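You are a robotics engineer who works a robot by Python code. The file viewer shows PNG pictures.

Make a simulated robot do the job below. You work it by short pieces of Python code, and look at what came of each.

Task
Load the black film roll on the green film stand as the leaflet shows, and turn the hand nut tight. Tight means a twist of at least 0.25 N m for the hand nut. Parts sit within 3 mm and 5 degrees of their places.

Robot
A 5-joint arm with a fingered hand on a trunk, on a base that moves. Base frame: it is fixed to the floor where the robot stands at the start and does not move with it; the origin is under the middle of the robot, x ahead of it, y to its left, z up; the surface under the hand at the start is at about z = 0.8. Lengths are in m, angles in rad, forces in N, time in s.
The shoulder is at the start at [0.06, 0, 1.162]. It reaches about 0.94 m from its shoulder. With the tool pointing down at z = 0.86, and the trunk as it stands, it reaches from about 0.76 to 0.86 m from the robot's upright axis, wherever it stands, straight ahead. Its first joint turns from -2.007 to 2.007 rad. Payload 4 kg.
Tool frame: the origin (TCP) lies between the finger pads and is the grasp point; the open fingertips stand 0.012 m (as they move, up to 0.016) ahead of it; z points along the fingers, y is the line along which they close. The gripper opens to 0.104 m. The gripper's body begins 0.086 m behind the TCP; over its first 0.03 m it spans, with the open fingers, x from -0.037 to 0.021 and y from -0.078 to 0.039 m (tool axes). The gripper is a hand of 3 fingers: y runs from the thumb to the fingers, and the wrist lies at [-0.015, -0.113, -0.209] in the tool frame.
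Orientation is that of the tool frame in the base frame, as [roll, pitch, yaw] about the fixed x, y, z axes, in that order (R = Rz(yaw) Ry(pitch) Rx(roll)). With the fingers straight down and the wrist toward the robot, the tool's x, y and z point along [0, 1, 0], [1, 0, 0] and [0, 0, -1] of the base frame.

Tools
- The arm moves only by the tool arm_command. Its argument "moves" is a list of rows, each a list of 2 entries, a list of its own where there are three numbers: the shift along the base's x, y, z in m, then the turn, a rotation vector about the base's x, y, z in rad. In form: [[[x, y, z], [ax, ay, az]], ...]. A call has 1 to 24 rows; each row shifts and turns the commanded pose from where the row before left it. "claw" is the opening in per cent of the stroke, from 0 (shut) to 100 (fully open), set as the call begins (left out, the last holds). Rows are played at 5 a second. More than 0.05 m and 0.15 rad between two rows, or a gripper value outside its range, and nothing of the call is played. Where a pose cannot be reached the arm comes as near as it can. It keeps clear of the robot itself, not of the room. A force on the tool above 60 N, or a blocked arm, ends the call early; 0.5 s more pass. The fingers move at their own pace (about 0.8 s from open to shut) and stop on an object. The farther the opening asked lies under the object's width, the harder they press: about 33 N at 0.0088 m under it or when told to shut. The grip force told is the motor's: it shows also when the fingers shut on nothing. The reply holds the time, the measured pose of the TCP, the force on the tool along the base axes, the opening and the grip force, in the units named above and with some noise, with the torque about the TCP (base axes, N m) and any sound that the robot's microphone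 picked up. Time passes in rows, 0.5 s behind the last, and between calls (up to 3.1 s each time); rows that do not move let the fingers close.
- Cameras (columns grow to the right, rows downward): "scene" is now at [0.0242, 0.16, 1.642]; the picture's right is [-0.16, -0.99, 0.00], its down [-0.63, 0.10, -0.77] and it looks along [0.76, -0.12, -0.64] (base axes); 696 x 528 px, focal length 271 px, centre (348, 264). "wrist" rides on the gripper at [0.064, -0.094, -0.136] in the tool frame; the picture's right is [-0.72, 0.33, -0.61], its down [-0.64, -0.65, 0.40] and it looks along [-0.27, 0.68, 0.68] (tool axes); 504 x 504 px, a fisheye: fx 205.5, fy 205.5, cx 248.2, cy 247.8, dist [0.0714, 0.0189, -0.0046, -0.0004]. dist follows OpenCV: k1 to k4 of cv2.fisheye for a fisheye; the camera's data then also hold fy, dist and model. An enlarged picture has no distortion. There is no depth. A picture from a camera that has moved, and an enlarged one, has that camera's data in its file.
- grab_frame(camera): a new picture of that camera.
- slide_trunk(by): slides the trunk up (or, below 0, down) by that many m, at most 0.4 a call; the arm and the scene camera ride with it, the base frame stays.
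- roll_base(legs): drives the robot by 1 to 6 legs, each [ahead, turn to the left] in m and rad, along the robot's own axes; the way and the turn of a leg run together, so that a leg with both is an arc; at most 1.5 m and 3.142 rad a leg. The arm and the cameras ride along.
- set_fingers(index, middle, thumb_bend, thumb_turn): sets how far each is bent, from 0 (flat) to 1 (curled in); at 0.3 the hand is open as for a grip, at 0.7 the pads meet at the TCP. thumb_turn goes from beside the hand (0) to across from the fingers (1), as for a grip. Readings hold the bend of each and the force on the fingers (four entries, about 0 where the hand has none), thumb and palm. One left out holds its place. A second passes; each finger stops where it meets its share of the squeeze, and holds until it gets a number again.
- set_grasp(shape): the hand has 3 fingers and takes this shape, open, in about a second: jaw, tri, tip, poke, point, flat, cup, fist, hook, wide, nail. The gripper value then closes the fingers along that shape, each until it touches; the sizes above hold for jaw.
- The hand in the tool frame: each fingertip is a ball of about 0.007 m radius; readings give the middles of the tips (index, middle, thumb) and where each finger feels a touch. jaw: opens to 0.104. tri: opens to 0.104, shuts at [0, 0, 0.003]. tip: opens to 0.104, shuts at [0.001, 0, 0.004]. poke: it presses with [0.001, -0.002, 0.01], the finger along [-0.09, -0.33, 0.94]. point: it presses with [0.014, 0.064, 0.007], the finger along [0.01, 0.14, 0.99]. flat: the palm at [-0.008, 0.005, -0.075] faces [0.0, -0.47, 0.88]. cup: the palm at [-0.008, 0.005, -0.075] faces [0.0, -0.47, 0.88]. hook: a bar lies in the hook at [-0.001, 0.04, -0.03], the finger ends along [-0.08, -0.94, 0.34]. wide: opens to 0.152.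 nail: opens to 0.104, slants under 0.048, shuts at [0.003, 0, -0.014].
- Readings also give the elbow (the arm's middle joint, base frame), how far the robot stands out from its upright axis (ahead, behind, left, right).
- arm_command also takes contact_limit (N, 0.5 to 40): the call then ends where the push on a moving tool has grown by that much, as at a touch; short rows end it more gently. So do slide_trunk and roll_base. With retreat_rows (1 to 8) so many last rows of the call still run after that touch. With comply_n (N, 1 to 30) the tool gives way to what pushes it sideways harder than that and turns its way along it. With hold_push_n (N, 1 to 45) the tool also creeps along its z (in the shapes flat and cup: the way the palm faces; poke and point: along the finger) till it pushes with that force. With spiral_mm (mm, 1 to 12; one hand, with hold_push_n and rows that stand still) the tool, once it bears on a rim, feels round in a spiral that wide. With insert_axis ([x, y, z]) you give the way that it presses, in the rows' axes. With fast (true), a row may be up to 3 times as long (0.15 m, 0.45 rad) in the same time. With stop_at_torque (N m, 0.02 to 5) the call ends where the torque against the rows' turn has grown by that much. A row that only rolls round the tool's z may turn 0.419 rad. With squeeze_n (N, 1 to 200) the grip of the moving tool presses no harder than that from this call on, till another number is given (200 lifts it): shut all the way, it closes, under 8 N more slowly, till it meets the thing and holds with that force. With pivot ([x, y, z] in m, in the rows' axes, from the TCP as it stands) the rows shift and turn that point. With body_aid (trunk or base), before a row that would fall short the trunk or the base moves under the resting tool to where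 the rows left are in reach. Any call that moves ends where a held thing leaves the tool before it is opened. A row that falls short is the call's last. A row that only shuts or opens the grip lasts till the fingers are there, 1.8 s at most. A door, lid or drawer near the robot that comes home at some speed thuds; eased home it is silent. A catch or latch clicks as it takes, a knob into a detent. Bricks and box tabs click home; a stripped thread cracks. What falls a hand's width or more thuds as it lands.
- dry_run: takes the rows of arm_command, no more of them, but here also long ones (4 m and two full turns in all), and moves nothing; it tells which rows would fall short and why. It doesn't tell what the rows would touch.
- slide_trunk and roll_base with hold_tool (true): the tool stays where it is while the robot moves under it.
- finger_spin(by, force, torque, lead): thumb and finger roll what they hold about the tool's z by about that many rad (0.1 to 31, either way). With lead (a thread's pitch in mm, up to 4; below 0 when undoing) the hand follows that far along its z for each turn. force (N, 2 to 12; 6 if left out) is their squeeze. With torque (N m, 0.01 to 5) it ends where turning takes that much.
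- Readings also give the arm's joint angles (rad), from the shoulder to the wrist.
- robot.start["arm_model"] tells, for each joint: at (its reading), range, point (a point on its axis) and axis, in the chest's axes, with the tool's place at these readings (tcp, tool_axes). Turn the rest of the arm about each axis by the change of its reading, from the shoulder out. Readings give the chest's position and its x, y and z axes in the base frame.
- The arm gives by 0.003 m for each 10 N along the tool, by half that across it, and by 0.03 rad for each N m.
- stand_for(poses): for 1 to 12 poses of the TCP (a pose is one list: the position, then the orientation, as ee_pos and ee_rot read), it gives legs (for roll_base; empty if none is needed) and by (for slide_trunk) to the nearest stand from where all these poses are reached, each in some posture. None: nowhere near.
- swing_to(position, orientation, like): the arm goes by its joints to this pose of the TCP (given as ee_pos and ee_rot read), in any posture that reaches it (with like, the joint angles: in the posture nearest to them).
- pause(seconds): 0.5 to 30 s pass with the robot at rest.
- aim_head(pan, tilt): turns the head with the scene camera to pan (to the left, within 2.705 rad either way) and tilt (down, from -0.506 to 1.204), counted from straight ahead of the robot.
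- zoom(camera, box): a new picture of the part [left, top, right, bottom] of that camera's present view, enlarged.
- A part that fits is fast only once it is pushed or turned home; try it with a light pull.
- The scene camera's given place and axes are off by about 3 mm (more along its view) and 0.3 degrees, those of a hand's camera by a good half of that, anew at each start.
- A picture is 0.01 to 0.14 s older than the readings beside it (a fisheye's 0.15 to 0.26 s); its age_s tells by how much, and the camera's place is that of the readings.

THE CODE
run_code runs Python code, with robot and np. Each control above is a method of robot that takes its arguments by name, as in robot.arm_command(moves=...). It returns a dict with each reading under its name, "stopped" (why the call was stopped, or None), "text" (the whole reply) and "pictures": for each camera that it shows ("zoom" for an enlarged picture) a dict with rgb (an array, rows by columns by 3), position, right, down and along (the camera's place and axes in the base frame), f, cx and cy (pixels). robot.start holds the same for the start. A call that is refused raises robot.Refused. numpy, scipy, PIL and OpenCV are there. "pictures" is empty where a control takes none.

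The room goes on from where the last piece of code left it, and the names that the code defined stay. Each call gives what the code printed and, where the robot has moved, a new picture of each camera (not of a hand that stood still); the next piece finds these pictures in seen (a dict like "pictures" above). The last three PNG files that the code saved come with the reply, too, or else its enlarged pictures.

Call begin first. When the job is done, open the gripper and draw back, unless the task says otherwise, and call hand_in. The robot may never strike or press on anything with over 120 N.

Request:
begin()

```text
The code runs in /workdir/runs/start0.
clock: 0.0
ee_pos: [0.56, 0.3738, 1.0189]
ee_rot: [-3.141, -0.007, 2.177]
force: [0.2, -0.7, 1.1]
torque: [-0.01, -0.03, 0.01]
grip_width: 0.1036
gripper_force: 0.0
shape: jaw
bend: [0.3, 0.3, 0.3, 0.97]
finger forces: [0.1, 0.0, 0.0, 0.1, 0.1, 0.1]
fingertips: [[0.0057, 0.058, 0.0029], [-0.0108, 0.0596, 0.0036], [0.0006, -0.0591, 0.0022]]
joint angles: [-0.614, 0.569, 0.0, 1.702, 0.0, 0.227, 0.012]
elbow: [0.2368, 0.1254, 1.4288]
trunk travel left (down, up): [-0.675, 0.315]
robot x, y, heading: [-0.0025, 0.0018, 0.003]
stands out: [0.634, 0.286, 0.421, 0.326]
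chest position: [-0.0004, 0.0001, 1.1621]
chest axes: [[1.0, 0.0, 0.0], [0.0, 1.0, -0.0002], [0.0, 0.0002, 1.0]]
head pan, tilt: [-0.155, 0.693]
at 0 s; pictures: scene, wrist
```

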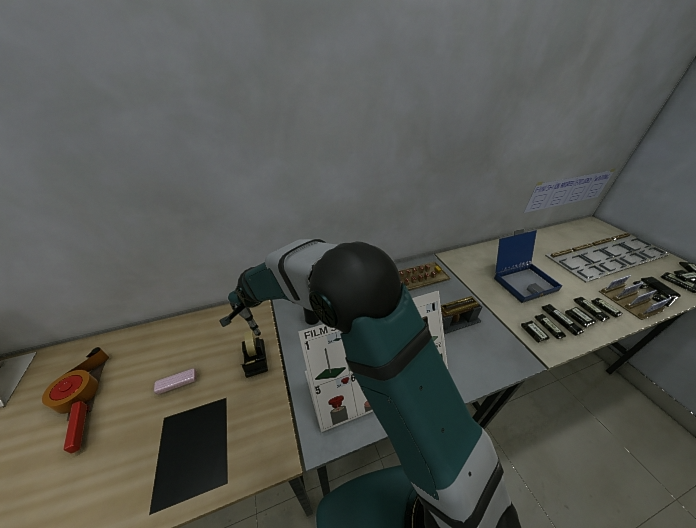

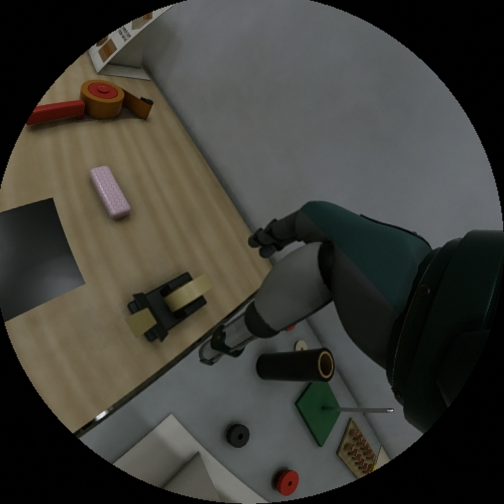

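```python
import json
for k,v in robot.start.items():
    if k not in('pictures','text'): print(k, v)
for k,v in robot.start['pictures'].items():
    print(k,{a:b for a,b in v.items() if a!='rgb'})
r=robot.zoom(camera='wrist',box=[200,290,410,500])
r=robot.zoom(camera='scene',box=[270,240,510,450])
print(r['text'])
```

```text
stopped None
clock 0.0
ee_pos [0.56, 0.3738, 1.0189]
ee_rot [-3.141, -0.007, 2.177]
force [0.2, -0.7, 1.1]
torque [-0.01, -0.03, 0.01]
grip_width 0.1036
gripper_force 0.0
shape jaw
bend [0.3, 0.3, 0.3, 0.97]
finger forces [0.1, 0.0, 0.0, 0.1, 0.1, 0.1]
fingertips [[0.0057, 0.058, 0.0029], [-0.0108, 0.0596, 0.0036], [0.0006, -0.0591, 0.0022]]
joint angles [-0.614, 0.569, 0.0, 1.702, 0.0, 0.227, 0.012]
elbow [0.2368, 0.1254, 1.4288]
trunk travel left (down, up) [-0.675, 0.315]
robot x, y, heading [-0.0025, 0.0018, 0.003]
stands out [0.634, 0.286, 0.421, 0.326]
chest position [-0.0004, 0.0001, 1.1621]
chest axes [[1.0, 0.0, 0.0], [0.0, 1.0, -0.0002], [0.0, 0.0002, 1.0]]
head pan, tilt [-0.155, 0.693]
arm_model {'at': [-0.61488, 0.56828, 0.0, 1.701, 0.0, 0.22672, 0.01204], 'range': [[-1.95477, 1.95477], [-0.31416, 2.70526], [0.0, 0.0], [0.03491, 2.56563], [0.0, 0.0], [-2.00713, 2.00713], [-3.00197, 3.00197]], 'point': [[0.06, -0.0002, -0.0999], [0.06, -0.0002, 0.0001], [0.1047, 0.0314, 0.0859], [0.2348, 0.1233, 0.266], [0.3255, 0.1873, 0.2217], [0.4763, 0.2939, 0.0667], [0.5107, 0.3182, 0.0108]], 'axis': [[0.0, 0.0002, -1.0], [-0.5769, 0.8168, 0.0001], [0.0, 0.0, 0.0], [-0.5769, 0.8168, 0.0001], [0.0, 0.0, 0.0], [-0.5769, 0.8168, 0.0001], [0.4915, 0.3473, -0.7986]], 'slides': [False, False, False, False, False, False, False], 'tcp': [0.5602, 0.3721, -0.1424], 'tool_axes': [[-0.5689, 0.8223, 0.0074], [0.8224, 0.569, 0.0], [-0.0042, 0.0061, -1.0]]}
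scene {'position': array([0.0242, 0.16  , 1.642 ]), 'right': array([-1.555e-01, -9.878e-01,  2.000e-04]), 'down': array([-0.6314,  0.0992, -0.7691]), 'along': array([ 0.7597, -0.1197, -0.6391]), 'f': 271.4, 'cx': 348.0, 'cy': 264.0, 'age_s': 0.124}
wrist {'position': array([0.4487, 0.3712, 1.1562]), 'right': array([ 0.6792, -0.4083,  0.6099]), 'down': array([-0.1735, -0.8968, -0.4071]), 'along': array([ 0.7131,  0.1708, -0.6798]), 'f': 205.5, 'cx': 248.2, 'cy': 247.8, 'fy': 205.5, 'dist': array([ 0.0714,  0.0189, -0.0046, -0.0004]), 'model': 'fisheye', 'age_s': 0.161}
2.51 times; it has an f, cx and cy of its own
at 0 s; pictures: 002_zoom.png, 003_zoom.png
```

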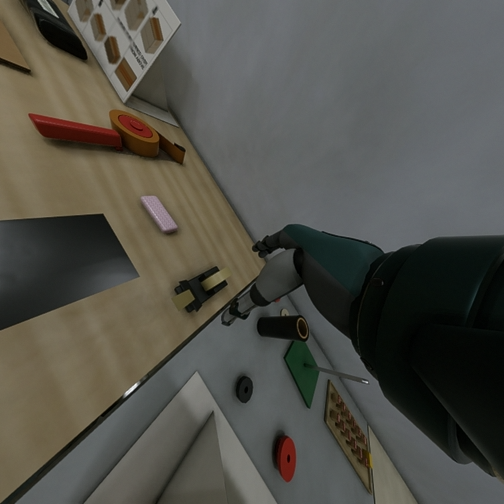

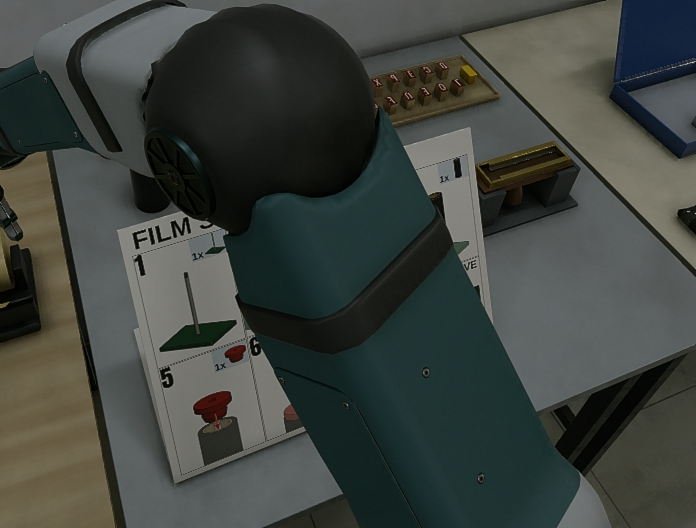

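```python
import cv2, numpy as np
from PIL import Image
from scipy.spatial.transform import Rotation as Rot
from scipy.optimize import least_squares
np.set_printoptions(precision=4,suppress=True)
AM=robot.start['arm_model']
last=robot.start
def Rm(e): return Rot.from_euler('xyz',e).as_matrix()
def Rv(v): return Rot.from_rotvec(v).as_matrix()
def fk_chest(q):
    R=np.eye(3); t=np.zeros(3)
    for i in range(7):
        ax=np.array(AM['axis'][i]); 
        if np.linalg.norm(ax)<.5: continue
        ax=ax/np.linalg.norm(ax); p=np.array(AM['point'][i])
        Ri=Rv(ax*(q[i]-AM['at'][i])); ti=p-Ri@p
        t=R@ti+t; R=R@Ri
    return R@np.array(AM['tcp'])+t, R@np.array(AM['tool_axes']).T
def fk(q,r=None):
    r=r or last
    C=np.array(r['chest axes']).T; c=np.array(r['chest position'])
    p,R=fk_chest(q); return C@p+c, C@R
def show(r,keys=('stopped','clock','ee_pos','ee_rot','force','torque','grip_width','gripper_force','joint angles','robot x, y, heading','chest position')):
    global last
    if 'ee_pos' in r: last=r
    print({k:r.get(k) for k in keys})
    t=r['text'].split('\n')
    ex=[l for l in t if not any(l.startswith(k+':') for k in r.keys())]
    print('  TXT:',' | '.join(ex))
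def ray(pic,u,v):
    if pic.get('model')=='fisheye':
        K=np.array([[pic['f'],0,pic['cx']],[0,pic['fy'],pic['cy']],[0,0,1.]])
        xd=(u-pic['cx'])/pic['f']; yd=(v-pic['cy'])/pic['fy']; td=np.hypot(xd,yd); k=pic['dist']; th=td
        for _ in range(20):
            f=th*(1+k[0]*th**2+k[1]*th**4+k[2]*th**6+k[3]*th**8)-td
            th-=f/(1+3*k[0]*th**2+5*k[1]*th**4+7*k[2]*th**6+9*k[3]*th**8)
        s=np.sin(th)/max(td,1e-9); d=np.array([xd*s,yd*s,np.cos(th)])
    else:
        d=np.array([(u-pic['cx'])/pic['f'],(v-pic['cy'])/pic['f'],1.])
    w=d[0]*np.array(pic['right'])+d[1]*np.array(pic['down'])+d[2]*np.array(pic['along'])
    return np.array(pic['position']), w/np.linalg.norm(w)
def onz(pic,u,v,z):
    o,d=ray(pic,u,v); return o+d*(z-o[2])/d[2]
def proj(pic,P):
    P=np.atleast_2d(P)-np.array(pic['position'])
    x=P@np.array(pic['right']); y=P@np.array(pic['down']); z=P@np.array(pic['along'])
    if pic.get('model')=='fisheye':
        rr=np.hypot(x,y); th=np.arctan2(rr,z); k=pic['dist']
        td=th*(1+k[0]*th**2+k[1]*th**4+k[2]*th**6+k[3]*th**8)
        return np.stack([pic['cx']+pic['f']*td*x/rr,pic['cy']+pic['fy']*td*y/rr],1)
    return np.stack([pic['cx']+pic['f']*x/z,pic['cy']+pic['f']*y/z],1)
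def tri(rays):
    A=np.zeros((3,3));b=np.zeros(3)
    for o,d in rays:
        M=np.eye(3)-np.outer(d,d);A+=M;b+=M@o
    p=np.linalg.solve(A,b)
    return p,[float(np.linalg.norm(np.cross(p-o,d))) for o,d in rays]
p,R=fk(last['joint angles']); print(p,Rot.from_matrix(R).as_euler('xyz'))
print('roll axis in tool',np.array(AM['tool_axes'])@np.array(AM['axis'][6]))
r=robot.slide_trunk(by=0.2); show(r)
print(robot.dry_run(moves=[[[0,0,0.0],[0,0,0]]])['text'])
```

```text
[0.5597 0.3714 1.0187] [-3.1395 -0.0072  2.1752]
roll axis in tool [0.0001 0.6018 0.7987]
{'stopped': None, 'clock': 3.0, 'ee_pos': [0.5604, 0.3716, 1.2188], 'ee_rot': [-3.139, -0.007, 2.177], 'force': [0.3, -0.5, -0.5], 'torque': [0.03, 0.0, -0.01], 'grip_width': 0.1036, 'gripper_force': 0.1, 'joint angles': [-0.614, 0.567, 0.0, 1.7, 0.0, 0.23, 0.012], 'robot x, y, heading': [-0.0025, 0.0018, 0.003], 'chest position': [0.0015, 0.0007, 1.3603]}
  TXT: 
every row is in reach
fingertips at the last pose, as now bent (base frame): [[0.604, 0.41, 1.216], [0.615, 0.397, 1.215], [0.512, 0.339, 1.217]]
at 3 s; pictures: scene, wrist
```

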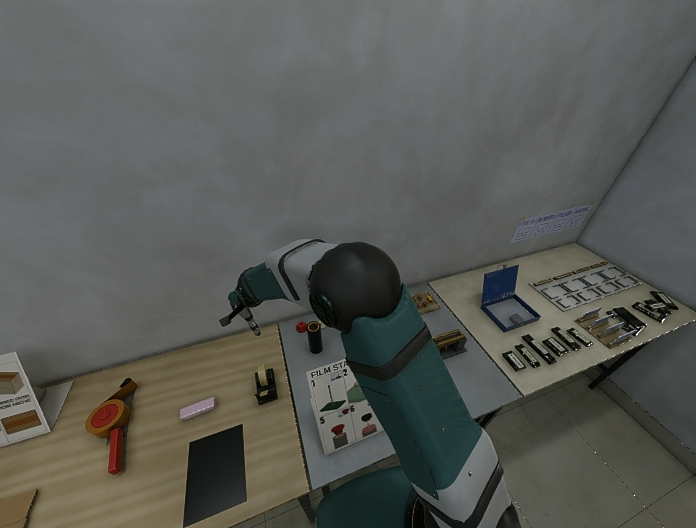

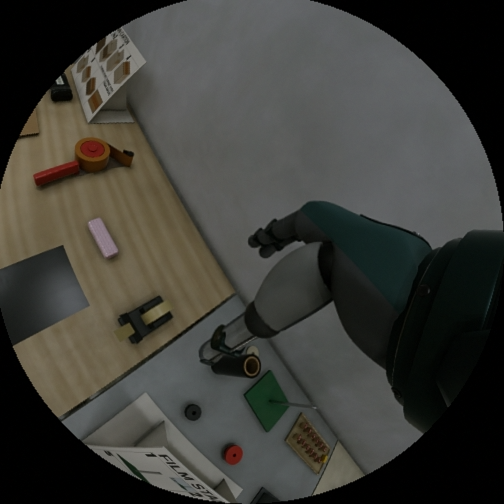

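```python
def cur():
    return np.array(last['ee_pos']), Rm(last['ee_rot'])
def rows_from(poses,p0,R0):
    rows=[]
    for p,R in poses:
        rows.append([list(map(float,p-p0)),list(map(float,Rot.from_matrix(R@R0.T).as_rotvec()))]); p0,R0=p,R
    return rows
def jmove(q1,n=None,**kw):
    q0=np.array(last['joint angles']); q1=np.array(q1,float)
    if n is None:
        for n in range(1,200):
            poses=[fk(q0+(q1-q0)*(i+1)/n) for i in range(n)]
            rows=rows_from(poses,*fk(q0))
            if max(np.linalg.norm(a) for a,b in rows)<0.046 and max(np.linalg.norm(b) for a,b in rows)<0.14: break
    else:
        poses=[fk(q0+(q1-q0)*(i+1)/n) for i in range(n)]
        rows=rows_from(poses,*fk(q0))
    for i in range(0,len(rows),24):
        r=robot.arm_command(moves=rows[i:i+24],**kw); show(r)
        if r['stopped']: break
    return r
q=np.array(last['joint angles']); q[0]=0.7
r=jmove(q)
r=robot.aim_head(pan=-0.15,tilt=0.9); show(r)
```

```text
{'stopped': None, 'clock': 6.9, 'ee_pos': [0.5462, -0.3872, 1.2184], 'ee_rot': [-3.139, -0.008, 0.862], 'force': [0.5, 0.2, -1.0], 'torque': [0.02, 0.03, -0.03], 'grip_width': 0.1036, 'gripper_force': 0.0, 'joint angles': [0.698, 0.562, 0.0, 1.709, 0.0, 0.227, 0.014], 'robot x, y, heading': [-0.0025, 0.0018, 0.003], 'chest position': [-0.0004, 0.0008, 1.3604]}
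  TXT: 
{'stopped': None, 'clock': 8.1, 'ee_pos': [0.5441, -0.3884, 1.2191], 'ee_rot': [-3.141, -0.004, 0.865], 'force': [-0.9, 0.4, 0.5], 'torque': [0.0, 0.04, 0.0], 'grip_width': 0.1036, 'gripper_force': 0.1, 'joint angles': [0.7, 0.56, 0.0, 1.709, 0.0, 0.229, 0.009], 'robot x, y, heading': [-0.0025, 0.0018, 0.003], 'chest position': [0.0001, 0.0009, 1.3594]}
  TXT:
at 8 s; pictures: scene, wrist
```

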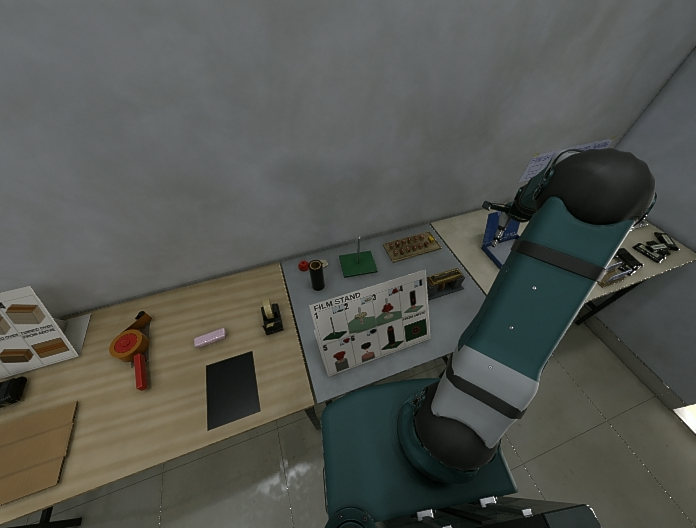

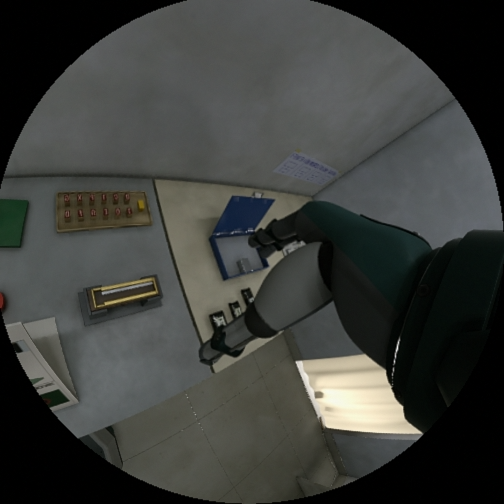

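```python
Z={}
Z['leaf']=robot.zoom(camera='scene',box=[295,265,445,380])['pictures']['zoom']
Z['parts']=robot.zoom(camera='scene',box=[280,220,396,308])['pictures']['zoom']
```

```text
at 8 s; pictures: 010_zoom.png, 011_zoom.png
```

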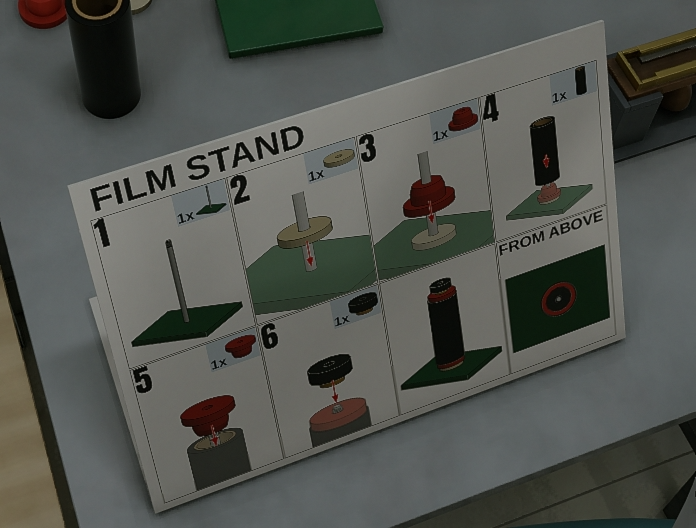

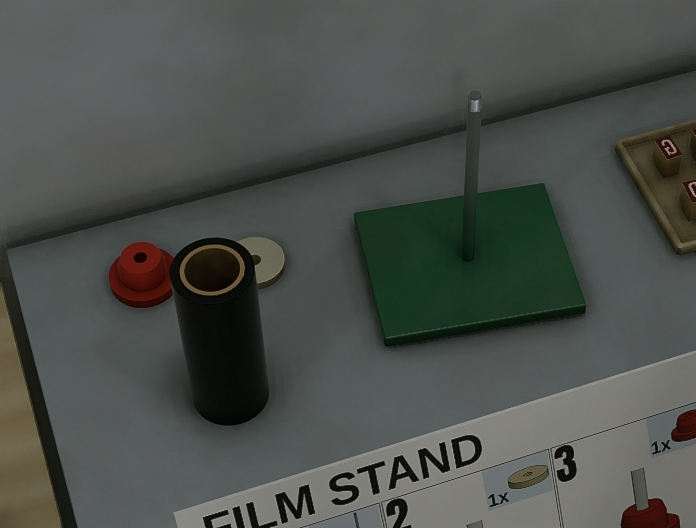

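```python
r=robot.slide_trunk(by=-0.2); show(r)
r=robot.grab_frame(camera='scene'); S1=r['pictures']['scene']
```

```text
{'stopped': None, 'clock': 11.1, 'ee_pos': [0.5459, -0.3888, 1.0211], 'ee_rot': [-3.141, -0.004, 0.865], 'force': [-0.3, 0.4, 0.1], 'torque': [0.0, 0.04, 0.02], 'grip_width': 0.1036, 'gripper_force': 0.1, 'joint angles': [0.7, 0.562, 0.0, 1.709, 0.0, 0.225, 0.009], 'robot x, y, heading': [-0.0025, 0.0018, 0.003], 'chest position': [-0.001, 0.0002, 1.1622]}
  TXT:
at 11 s; pictures: scene, wrist
```

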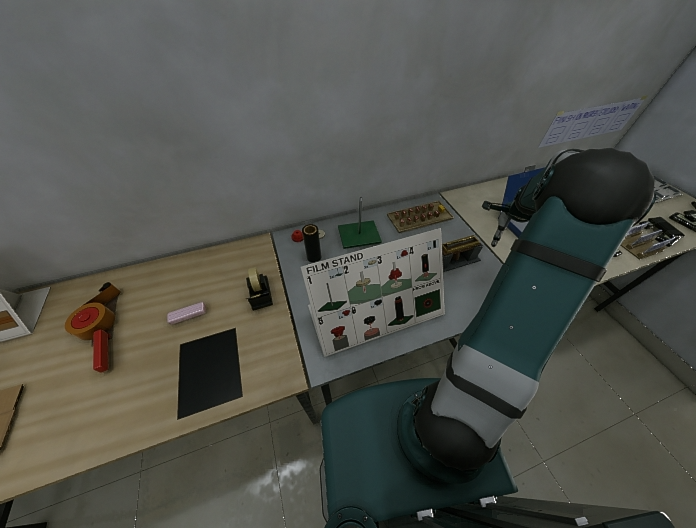

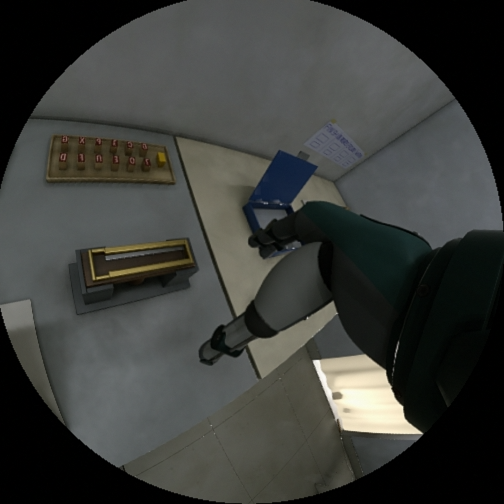

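```python
def up(img,name,s=2,box=None,g=0.7):
    a=np.asarray(img)
    if box: a=a[box[1]:box[3],box[0]:box[2]]
    a=(255*(a/255.)**g).astype(np.uint8)
    Image.fromarray(cv2.resize(a,None,fx=s,fy=s,interpolation=cv2.INTER_CUBIC)).save(name)
Z['l1']=robot.zoom(camera='scene',box=[335,225,451,313])['pictures']['zoom']
Z['l2']=robot.zoom(camera='scene',box=[315,275,431,363])['pictures']['zoom']
Z['parts2']=robot.zoom(camera='scene',box=[275,185,391,273])['pictures']['zoom']
up(Z['l1']['rgb'],'a.png',1.6);up(Z['l2']['rgb'],'b.png',1.6);up(Z['parts2']['rgb'],'c.png',1.6)
```

```text
at 11 s; pictures: a.png, b.png, c.png
```

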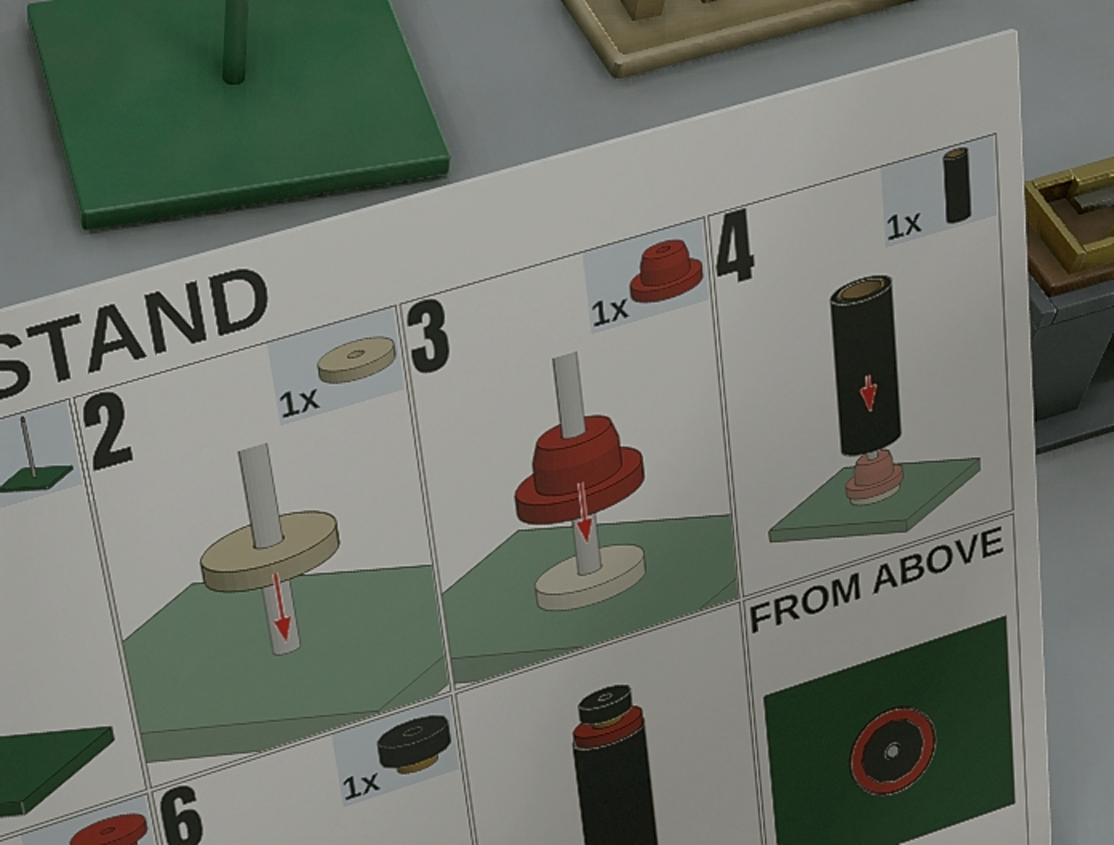

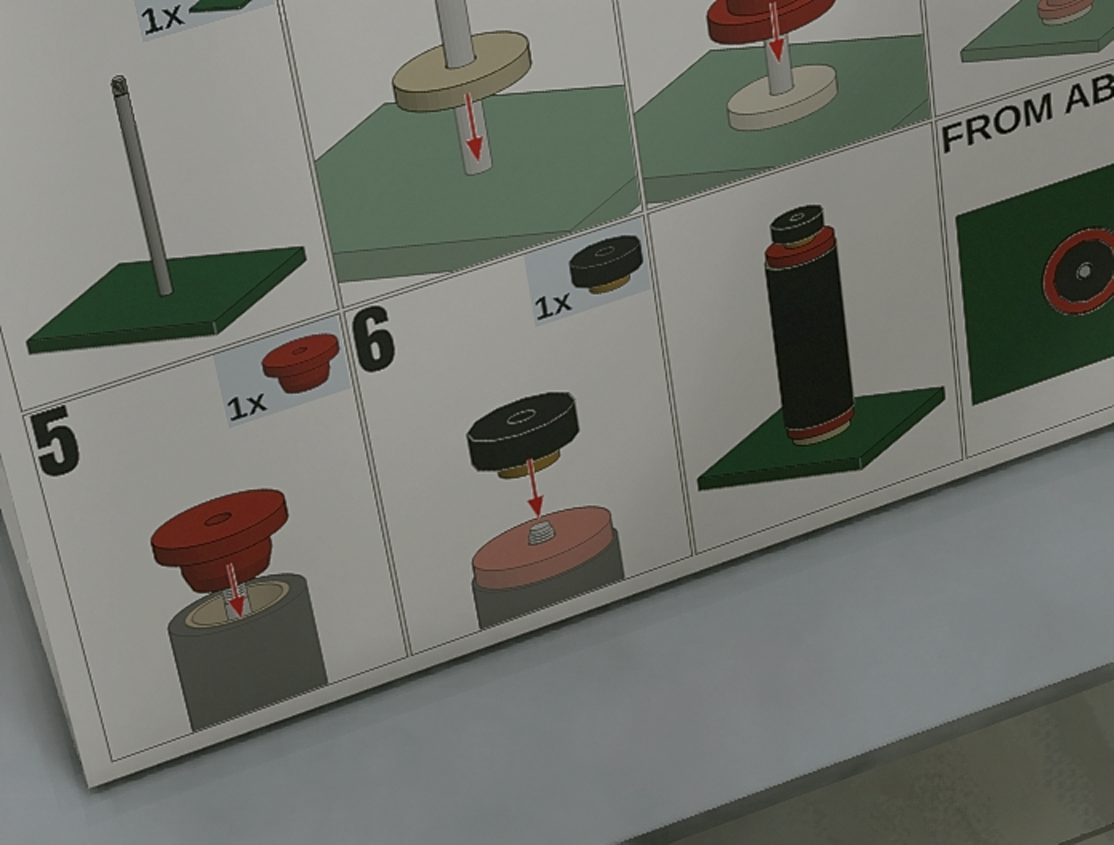

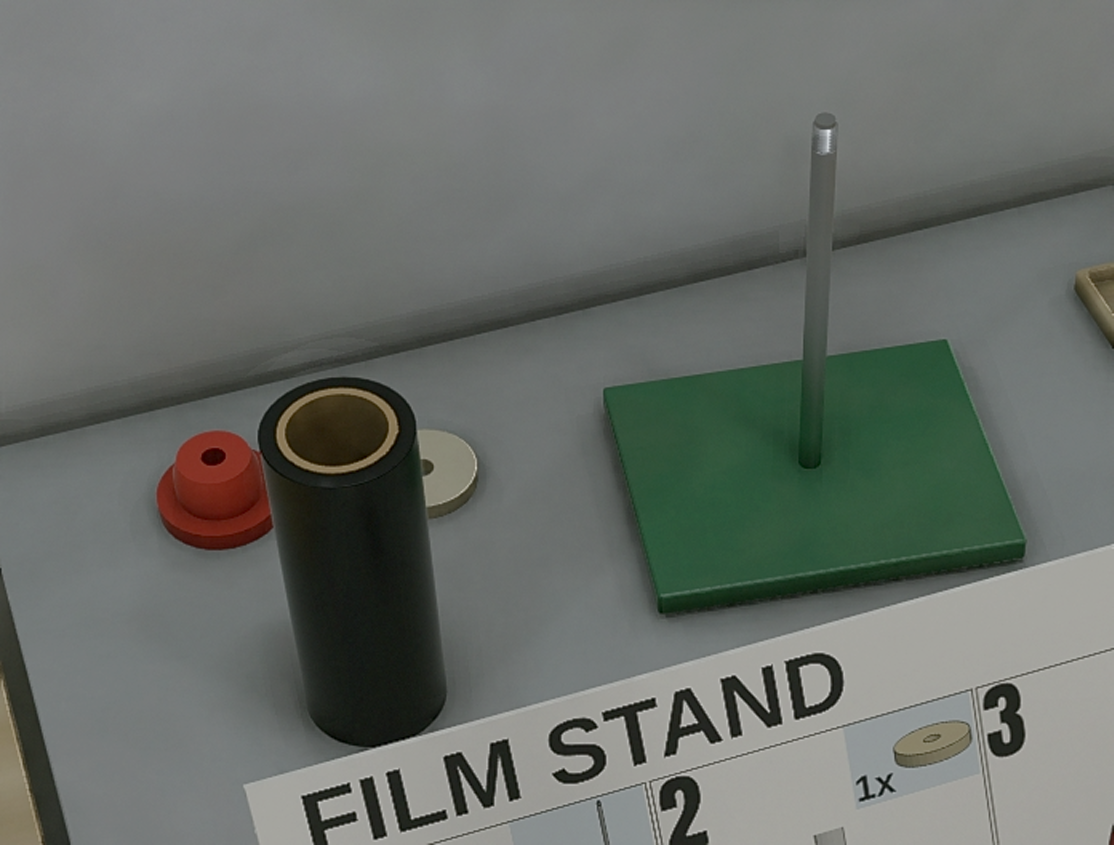

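```python
A=Z['parts'];B=Z['parts2']
def T(a,b): 
    return tri([ray(A,*a),ray(B,b[0]/1.6,b[1]/1.6)])
print('rodtop',T((475,95),(825,121)))
print('rodbase',T((468,258),(810,463)))
print('plug hole',T((140,257),(213,456)))
print('rolltop',T((213,269),(338,431)))
print('plate corner NL',T((385,338),(659,598)))
print('plate corner NR',T((585,305),(1025,541)))
for n,(u,v),z in [('rodbase',(468,258),.812),('plug',(140,257),.828),('washer',(256,260),.806),('rollbase',(231,393),.8),('NL',(385,338),.812),('NR',(585,305),.812),('FL',(355,212),.812),('FR',(544,183),.812),('table far L',(8,247),.8),('tablefar',(690,75),.8)]:
    print(n,onz(A,u,v,z))
L=Z['leaf']
print('leaf TL',tri([ray(L,68,185),ray(S1,301,266)]))
print('leaf TR',tri([ray(L,604,20),ray(S1,442,228)]))
print('leaf BL',onz(L,157,513,.8),'BR',onz(L,625,337,.8))
print('table near',onz(S1,311,387,.8),onz(S1,450,351,.8))
W0=robot.start['pictures']['wrist']
for n,(u,v),z in [('nut',(237,433),.815),('plug2',(287,482),.828),('rodbase',(325,407),.812),('rolltop',(326,365),.94)]:
    print(n,onz(W0,u,v,z))
```

```text
rodtop (array([ 0.8035, -0.0057,  1.0013]), [0.00010297469242484403, 0.00010297469242481476])
rodbase (array([ 0.8011, -0.0055,  0.821 ]), [5.7480519318781776e-05, 5.748051931880461e-05])
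plug hole (array([0.828 , 0.2486, 0.8366]), [0.0002504499650439641, 0.00025044996504394946])
rolltop (array([0.714 , 0.1899, 0.9532]), [4.6443248727155086e-05, 4.644324872718694e-05])
plate corner NL (array([0.7371, 0.0697, 0.8165]), [0.00010576348003127105, 0.00010576348003128303])
plate corner NR (array([ 0.7408, -0.0865,  0.8224]), [0.0002690380563838186, 0.0002690380563838849])
rodbase [ 0.8082 -0.0069  0.812 ]
plug [0.8351 0.2496 0.828 ]
washer [0.8362 0.16   0.806 ]
rollbase [0.7157 0.1906 0.8   ]
NL [0.7404 0.0694 0.812 ]
NR [ 0.7484 -0.0888  0.812 ]
FL [0.8692 0.0757 0.812 ]
FR [ 0.8769 -0.0827  0.812 ]
table far L [0.8846 0.3572 0.8   ]
tablefar [ 0.9924 -0.2388  0.8   ]
leaf TL (array([0.4536, 0.217 , 1.0813]), [0.0010042360681608983, 0.00100423606816086])
leaf TR (array([ 0.5364, -0.1905,  1.0774]), [0.001315504478060247, 0.001315504478060511])
leaf BL [0.3138 0.1881 0.8   ] BR [ 0.3983 -0.2259  0.8   ]
table near [0.2353 0.235  0.8   ] [ 0.2756 -0.1975  0.8   ]
nut [0.5834 0.1342 0.815 ]
plug2 [ 0.6132 -0.0364  0.828 ]
rodbase [ 0.8247 -0.0115  0.812 ]
rolltop [0.7321 0.1849 0.94  ]
at 11 s; pictures: none, as the robot has not moved
```

```python
r=robot.slide_trunk(by=0.25); show(r)
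q=np.array(last['joint angles']); q[0]=0.12
r=jmove(q)
W1=robot.grab_frame(camera='wrist')['pictures']['wrist']
print({a:b for a,b in W1.items() if a!='rgb'})
up(W1['rgb'],'a.png',2)
```

```text
{'stopped': None, 'clock': 14.4, 'ee_pos': [0.5446, -0.3877, 1.2687], 'ee_rot': [-3.139, -0.004, 0.865], 'force': [0.0, 0.7, 0.5], 'torque': [0.01, 0.02, 0.0], 'grip_width': 0.1036, 'gripper_force': 0.1, 'joint angles': [0.7, 0.564, 0.0, 1.71, 0.0, 0.223, 0.009], 'robot x, y, heading': [-0.0025, 0.0018, 0.003], 'chest position': [0.0, 0.0006, 1.4113]}
  TXT: 
{'stopped': None, 'clock': 16.5, 'ee_pos': [0.6804, -0.0594, 1.2679], 'ee_rot': [3.138, -0.006, 1.442], 'force': [1.2, 0.7, 0.0], 'torque': [-0.03, -0.01, -0.01], 'grip_width': 0.1036, 'gripper_force': 0.1, 'joint angles': [0.12, 0.567, 0.0, 1.705, 0.0, 0.22, 0.01], 'robot x, y, heading': [-0.0025, 0.0018, 0.003], 'chest position': [-0.0007, 0.0013, 1.4098]}
  TXT: 
{'position': array([0.5963, 0.0152, 1.4045]), 'right': array([ 0.2274, -0.7589,  0.6101]), 'down': array([-0.7281, -0.5485, -0.411 ]), 'along': array([ 0.6466, -0.3508, -0.6774]), 'f': 205.5, 'cx': 248.2, 'cy': 247.8, 'fy': 205.5, 'dist': array([ 0.0714,  0.0189, -0.0046, -0.0004]), 'model': 'fisheye', 'age_s': 0.172}
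at 16 s; pictures: scene, wrist, a.png
```

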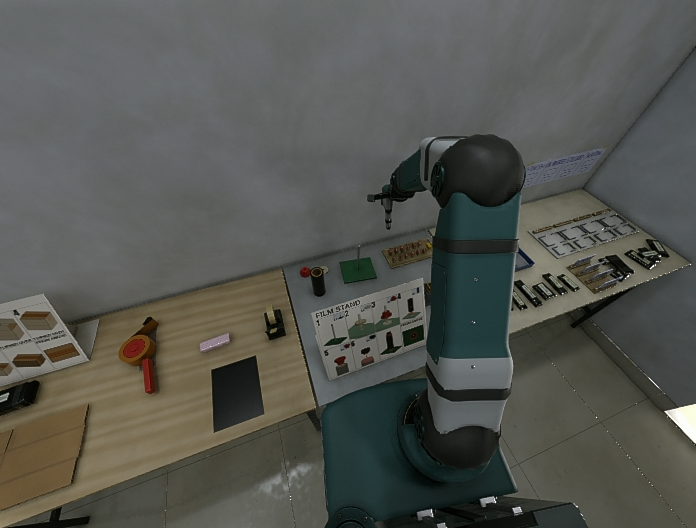

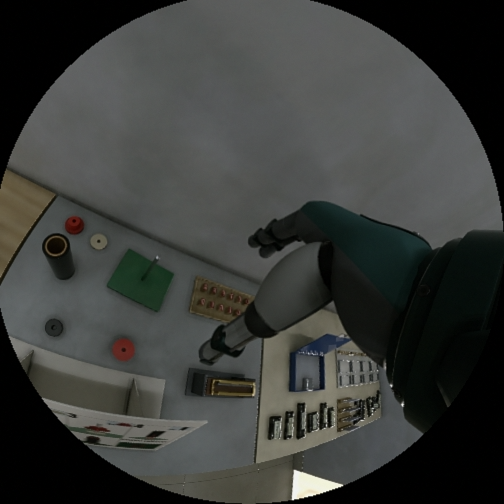

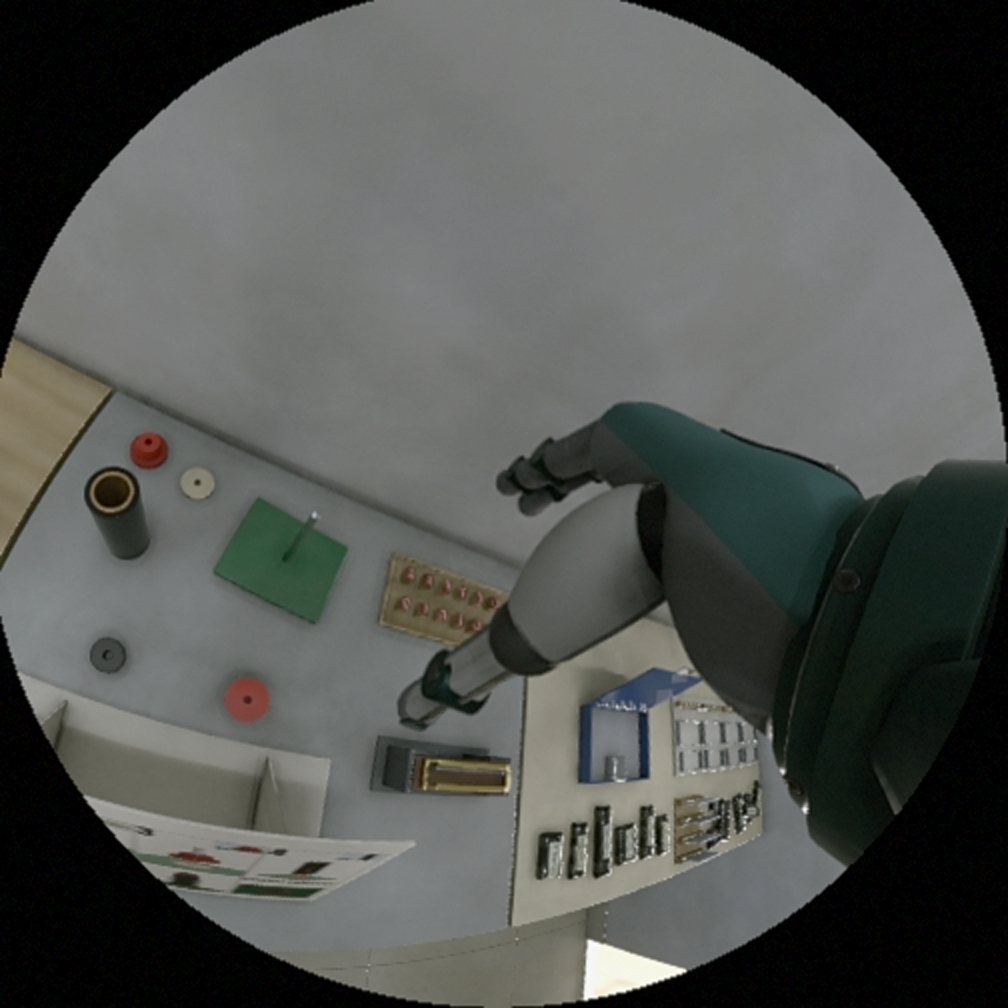

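```python
r=robot.zoom(camera='wrist',box=[30,210,180,360]); print(r['text'])
Zw=r['pictures']['zoom']; print({a:b for a,b in Zw.items() if a!='rgb'},Zw['rgb'].shape)
r=robot.zoom(camera='wrist',box=[90,320,160,390]); print(r['text'])
Zw2=r['pictures']['zoom']; print({a:b for a,b in Zw2.items() if a!='rgb'},Zw2['rgb'].shape)
print('leaf TR',tri([ray(L,604,20),ray(S1,442,228),ray(W1,415/2,844/2)]))
for n,(u,v),z in [('nut',(108,655),.82),('plug2',(247,699),.83),('rodbase',(287,560),.815),('rolltop',(112,491),.95),('washer',(197,483),.806),('plug1',(148,441),.83),('leafbase corner',(330,760),.803)]:
    print(n,onz(W1,u/2,v/2,z))
print('leafbase corner L',onz(W0,172,414,.803))
```

```text
1.84 times; it has an f, cx and cy of its own
{'position': array([0.5963, 0.0152, 1.4045]), 'right': array([ 0.2274, -0.7589,  0.6101]), 'down': array([-0.7281, -0.5485, -0.411 ]), 'along': array([ 0.6466, -0.3508, -0.6774]), 'f': 377.8, 'cx': 634.0, 'cy': 138.3, 'age_s': 0.172} (504, 504, 3)
4.11 times; it has an f, cx and cy of its own
{'position': array([0.5963, 0.0152, 1.4045]), 'right': array([ 0.2274, -0.7589,  0.6101]), 'down': array([-0.7281, -0.5485, -0.411 ]), 'along': array([ 0.6466, -0.3508, -0.6774]), 'f': 845.6, 'cx': 898.3, 'cy': -313.4, 'age_s': 0.172} (504, 504, 3)
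leaf TR (array([ 0.5478, -0.195 ,  1.0617]), [0.0016730377750281504, 0.005651046765353539, 0.007310329075143053])
nut [0.5848 0.1328 0.82  ]
plug2 [ 0.6194 -0.0382  0.83  ]
rodbase [0.8132 0.001  0.815 ]
rolltop [0.7198 0.2002 0.95  ]
washer [0.8404 0.1724 0.806 ]
plug1 [0.8394 0.2605 0.83  ]
leafbase corner [ 0.5906 -0.1751  0.803 ]
leafbase corner L [0.5053 0.2302 0.803 ]
at 16 s; pictures: 022_zoom.png, 023_zoom.png
```

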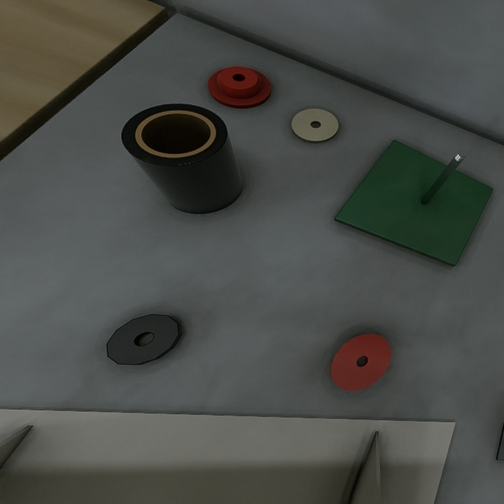

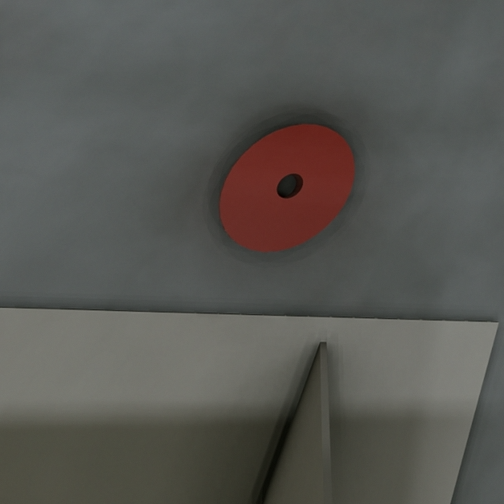

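```python
q=np.array(last['joint angles']); q[0]=-0.05; q[1]=0.8; q[3]=1.35; q[5]=3.785-q[1]-q[3]; q[6]=2.95
p,R=fk(q); print(p,R)
q0=np.array(last['joint angles'])
for s in np.linspace(0,1,8): print(fk(q0+(q-q0)*s)[0])
r=jmove(q)
print(r['stands out'])
W2=robot.grab_frame(camera='wrist')['pictures']['wrist']
up(W2['rgb'],'a.png',2)
```

```text
[0.5346 0.0169 1.246 ] [[ 0.2011 -0.9795 -0.0121]
 [-0.9728 -0.2012  0.1139]
 [-0.114  -0.0112 -0.9934]]
[ 0.6799 -0.0582  1.2672]
[ 0.6628 -0.0283  1.2519]
[ 0.6469 -0.0044  1.242 ]
[0.6312 0.0123 1.235 ]
[0.6135 0.0217 1.2301]
[0.5917 0.0245 1.2283]
[0.565  0.0221 1.2325]
[0.5346 0.0169 1.246 ]
{'stopped': None, 'clock': 21.4, 'ee_pos': [0.5323, 0.0175, 1.2465], 'ee_rot': [-3.125, 0.113, -1.369], 'force': [-0.3, 0.2, 0.9], 'torque': [-0.01, 0.01, -0.01], 'grip_width': 0.1036, 'gripper_force': 0.0, 'joint angles': [-0.052, 0.784, 0.0, 1.375, 0.0, 1.618, 2.953], 'robot x, y, heading': [-0.0025, 0.0018, 0.003], 'chest position': [-0.0005, 0.001, 1.4098]}
  TXT: 
[0.697, 0.286, 0.326, 0.326]
at 21 s; pictures: scene, wrist, a.png
```

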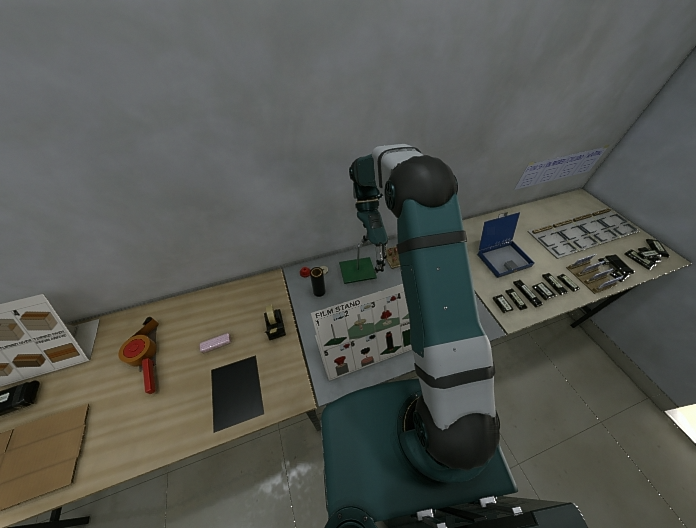

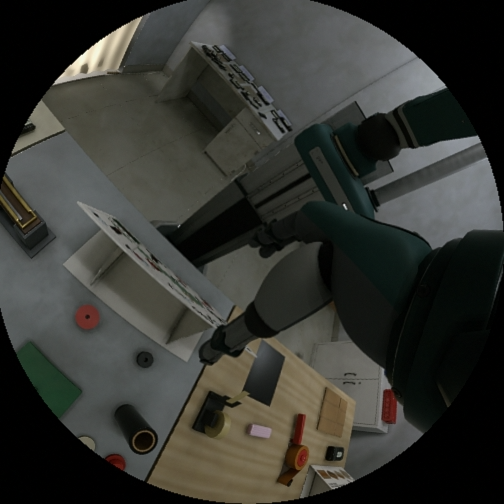

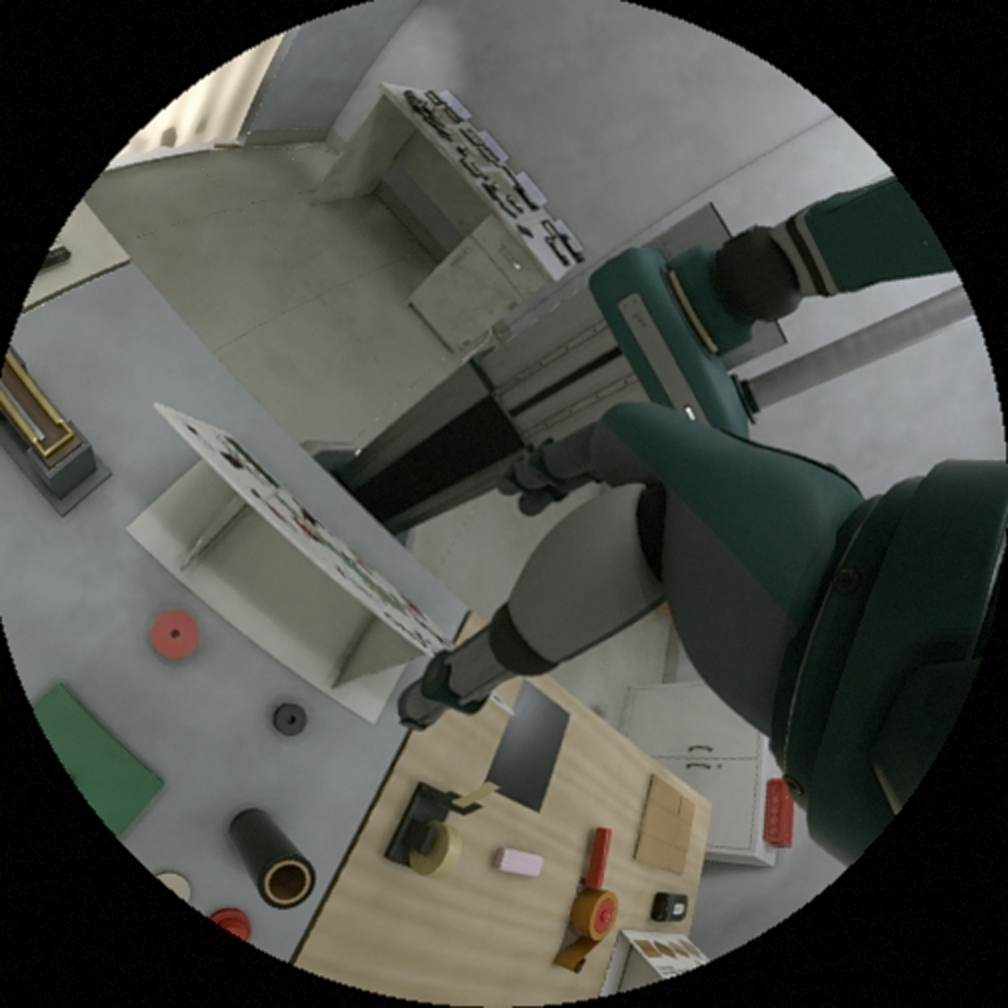

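```python
Z['w2a']=robot.zoom(camera='wrist',box=[55,195,235,375])['pictures']['zoom']
r=robot.aim_head(pan=0.3,tilt=1.2); show(r)
S2=robot.grab_frame(camera='scene')['pictures']['scene']
up(Z['w2a']['rgb'],'a.png',2); up(S2['rgb'],'b.png',1.6,g=0.5)
```

```text
{'stopped': None, 'clock': 22.7, 'ee_pos': [0.5325, 0.0173, 1.2465], 'ee_rot': [-3.124, 0.115, -1.364], 'force': [-0.1, -0.1, -0.2], 'torque': [0.0, -0.02, 0.03], 'grip_width': 0.1036, 'gripper_force': 0.0, 'joint angles': [-0.051, 0.785, 0.0, 1.374, 0.0, 1.62, 2.95], 'robot x, y, heading': [-0.0025, 0.0018, 0.003], 'chest position': [-0.0006, 0.0009, 1.4098]}
  TXT:
at 23 s; pictures: scene, wrist, a.png, b.png
```

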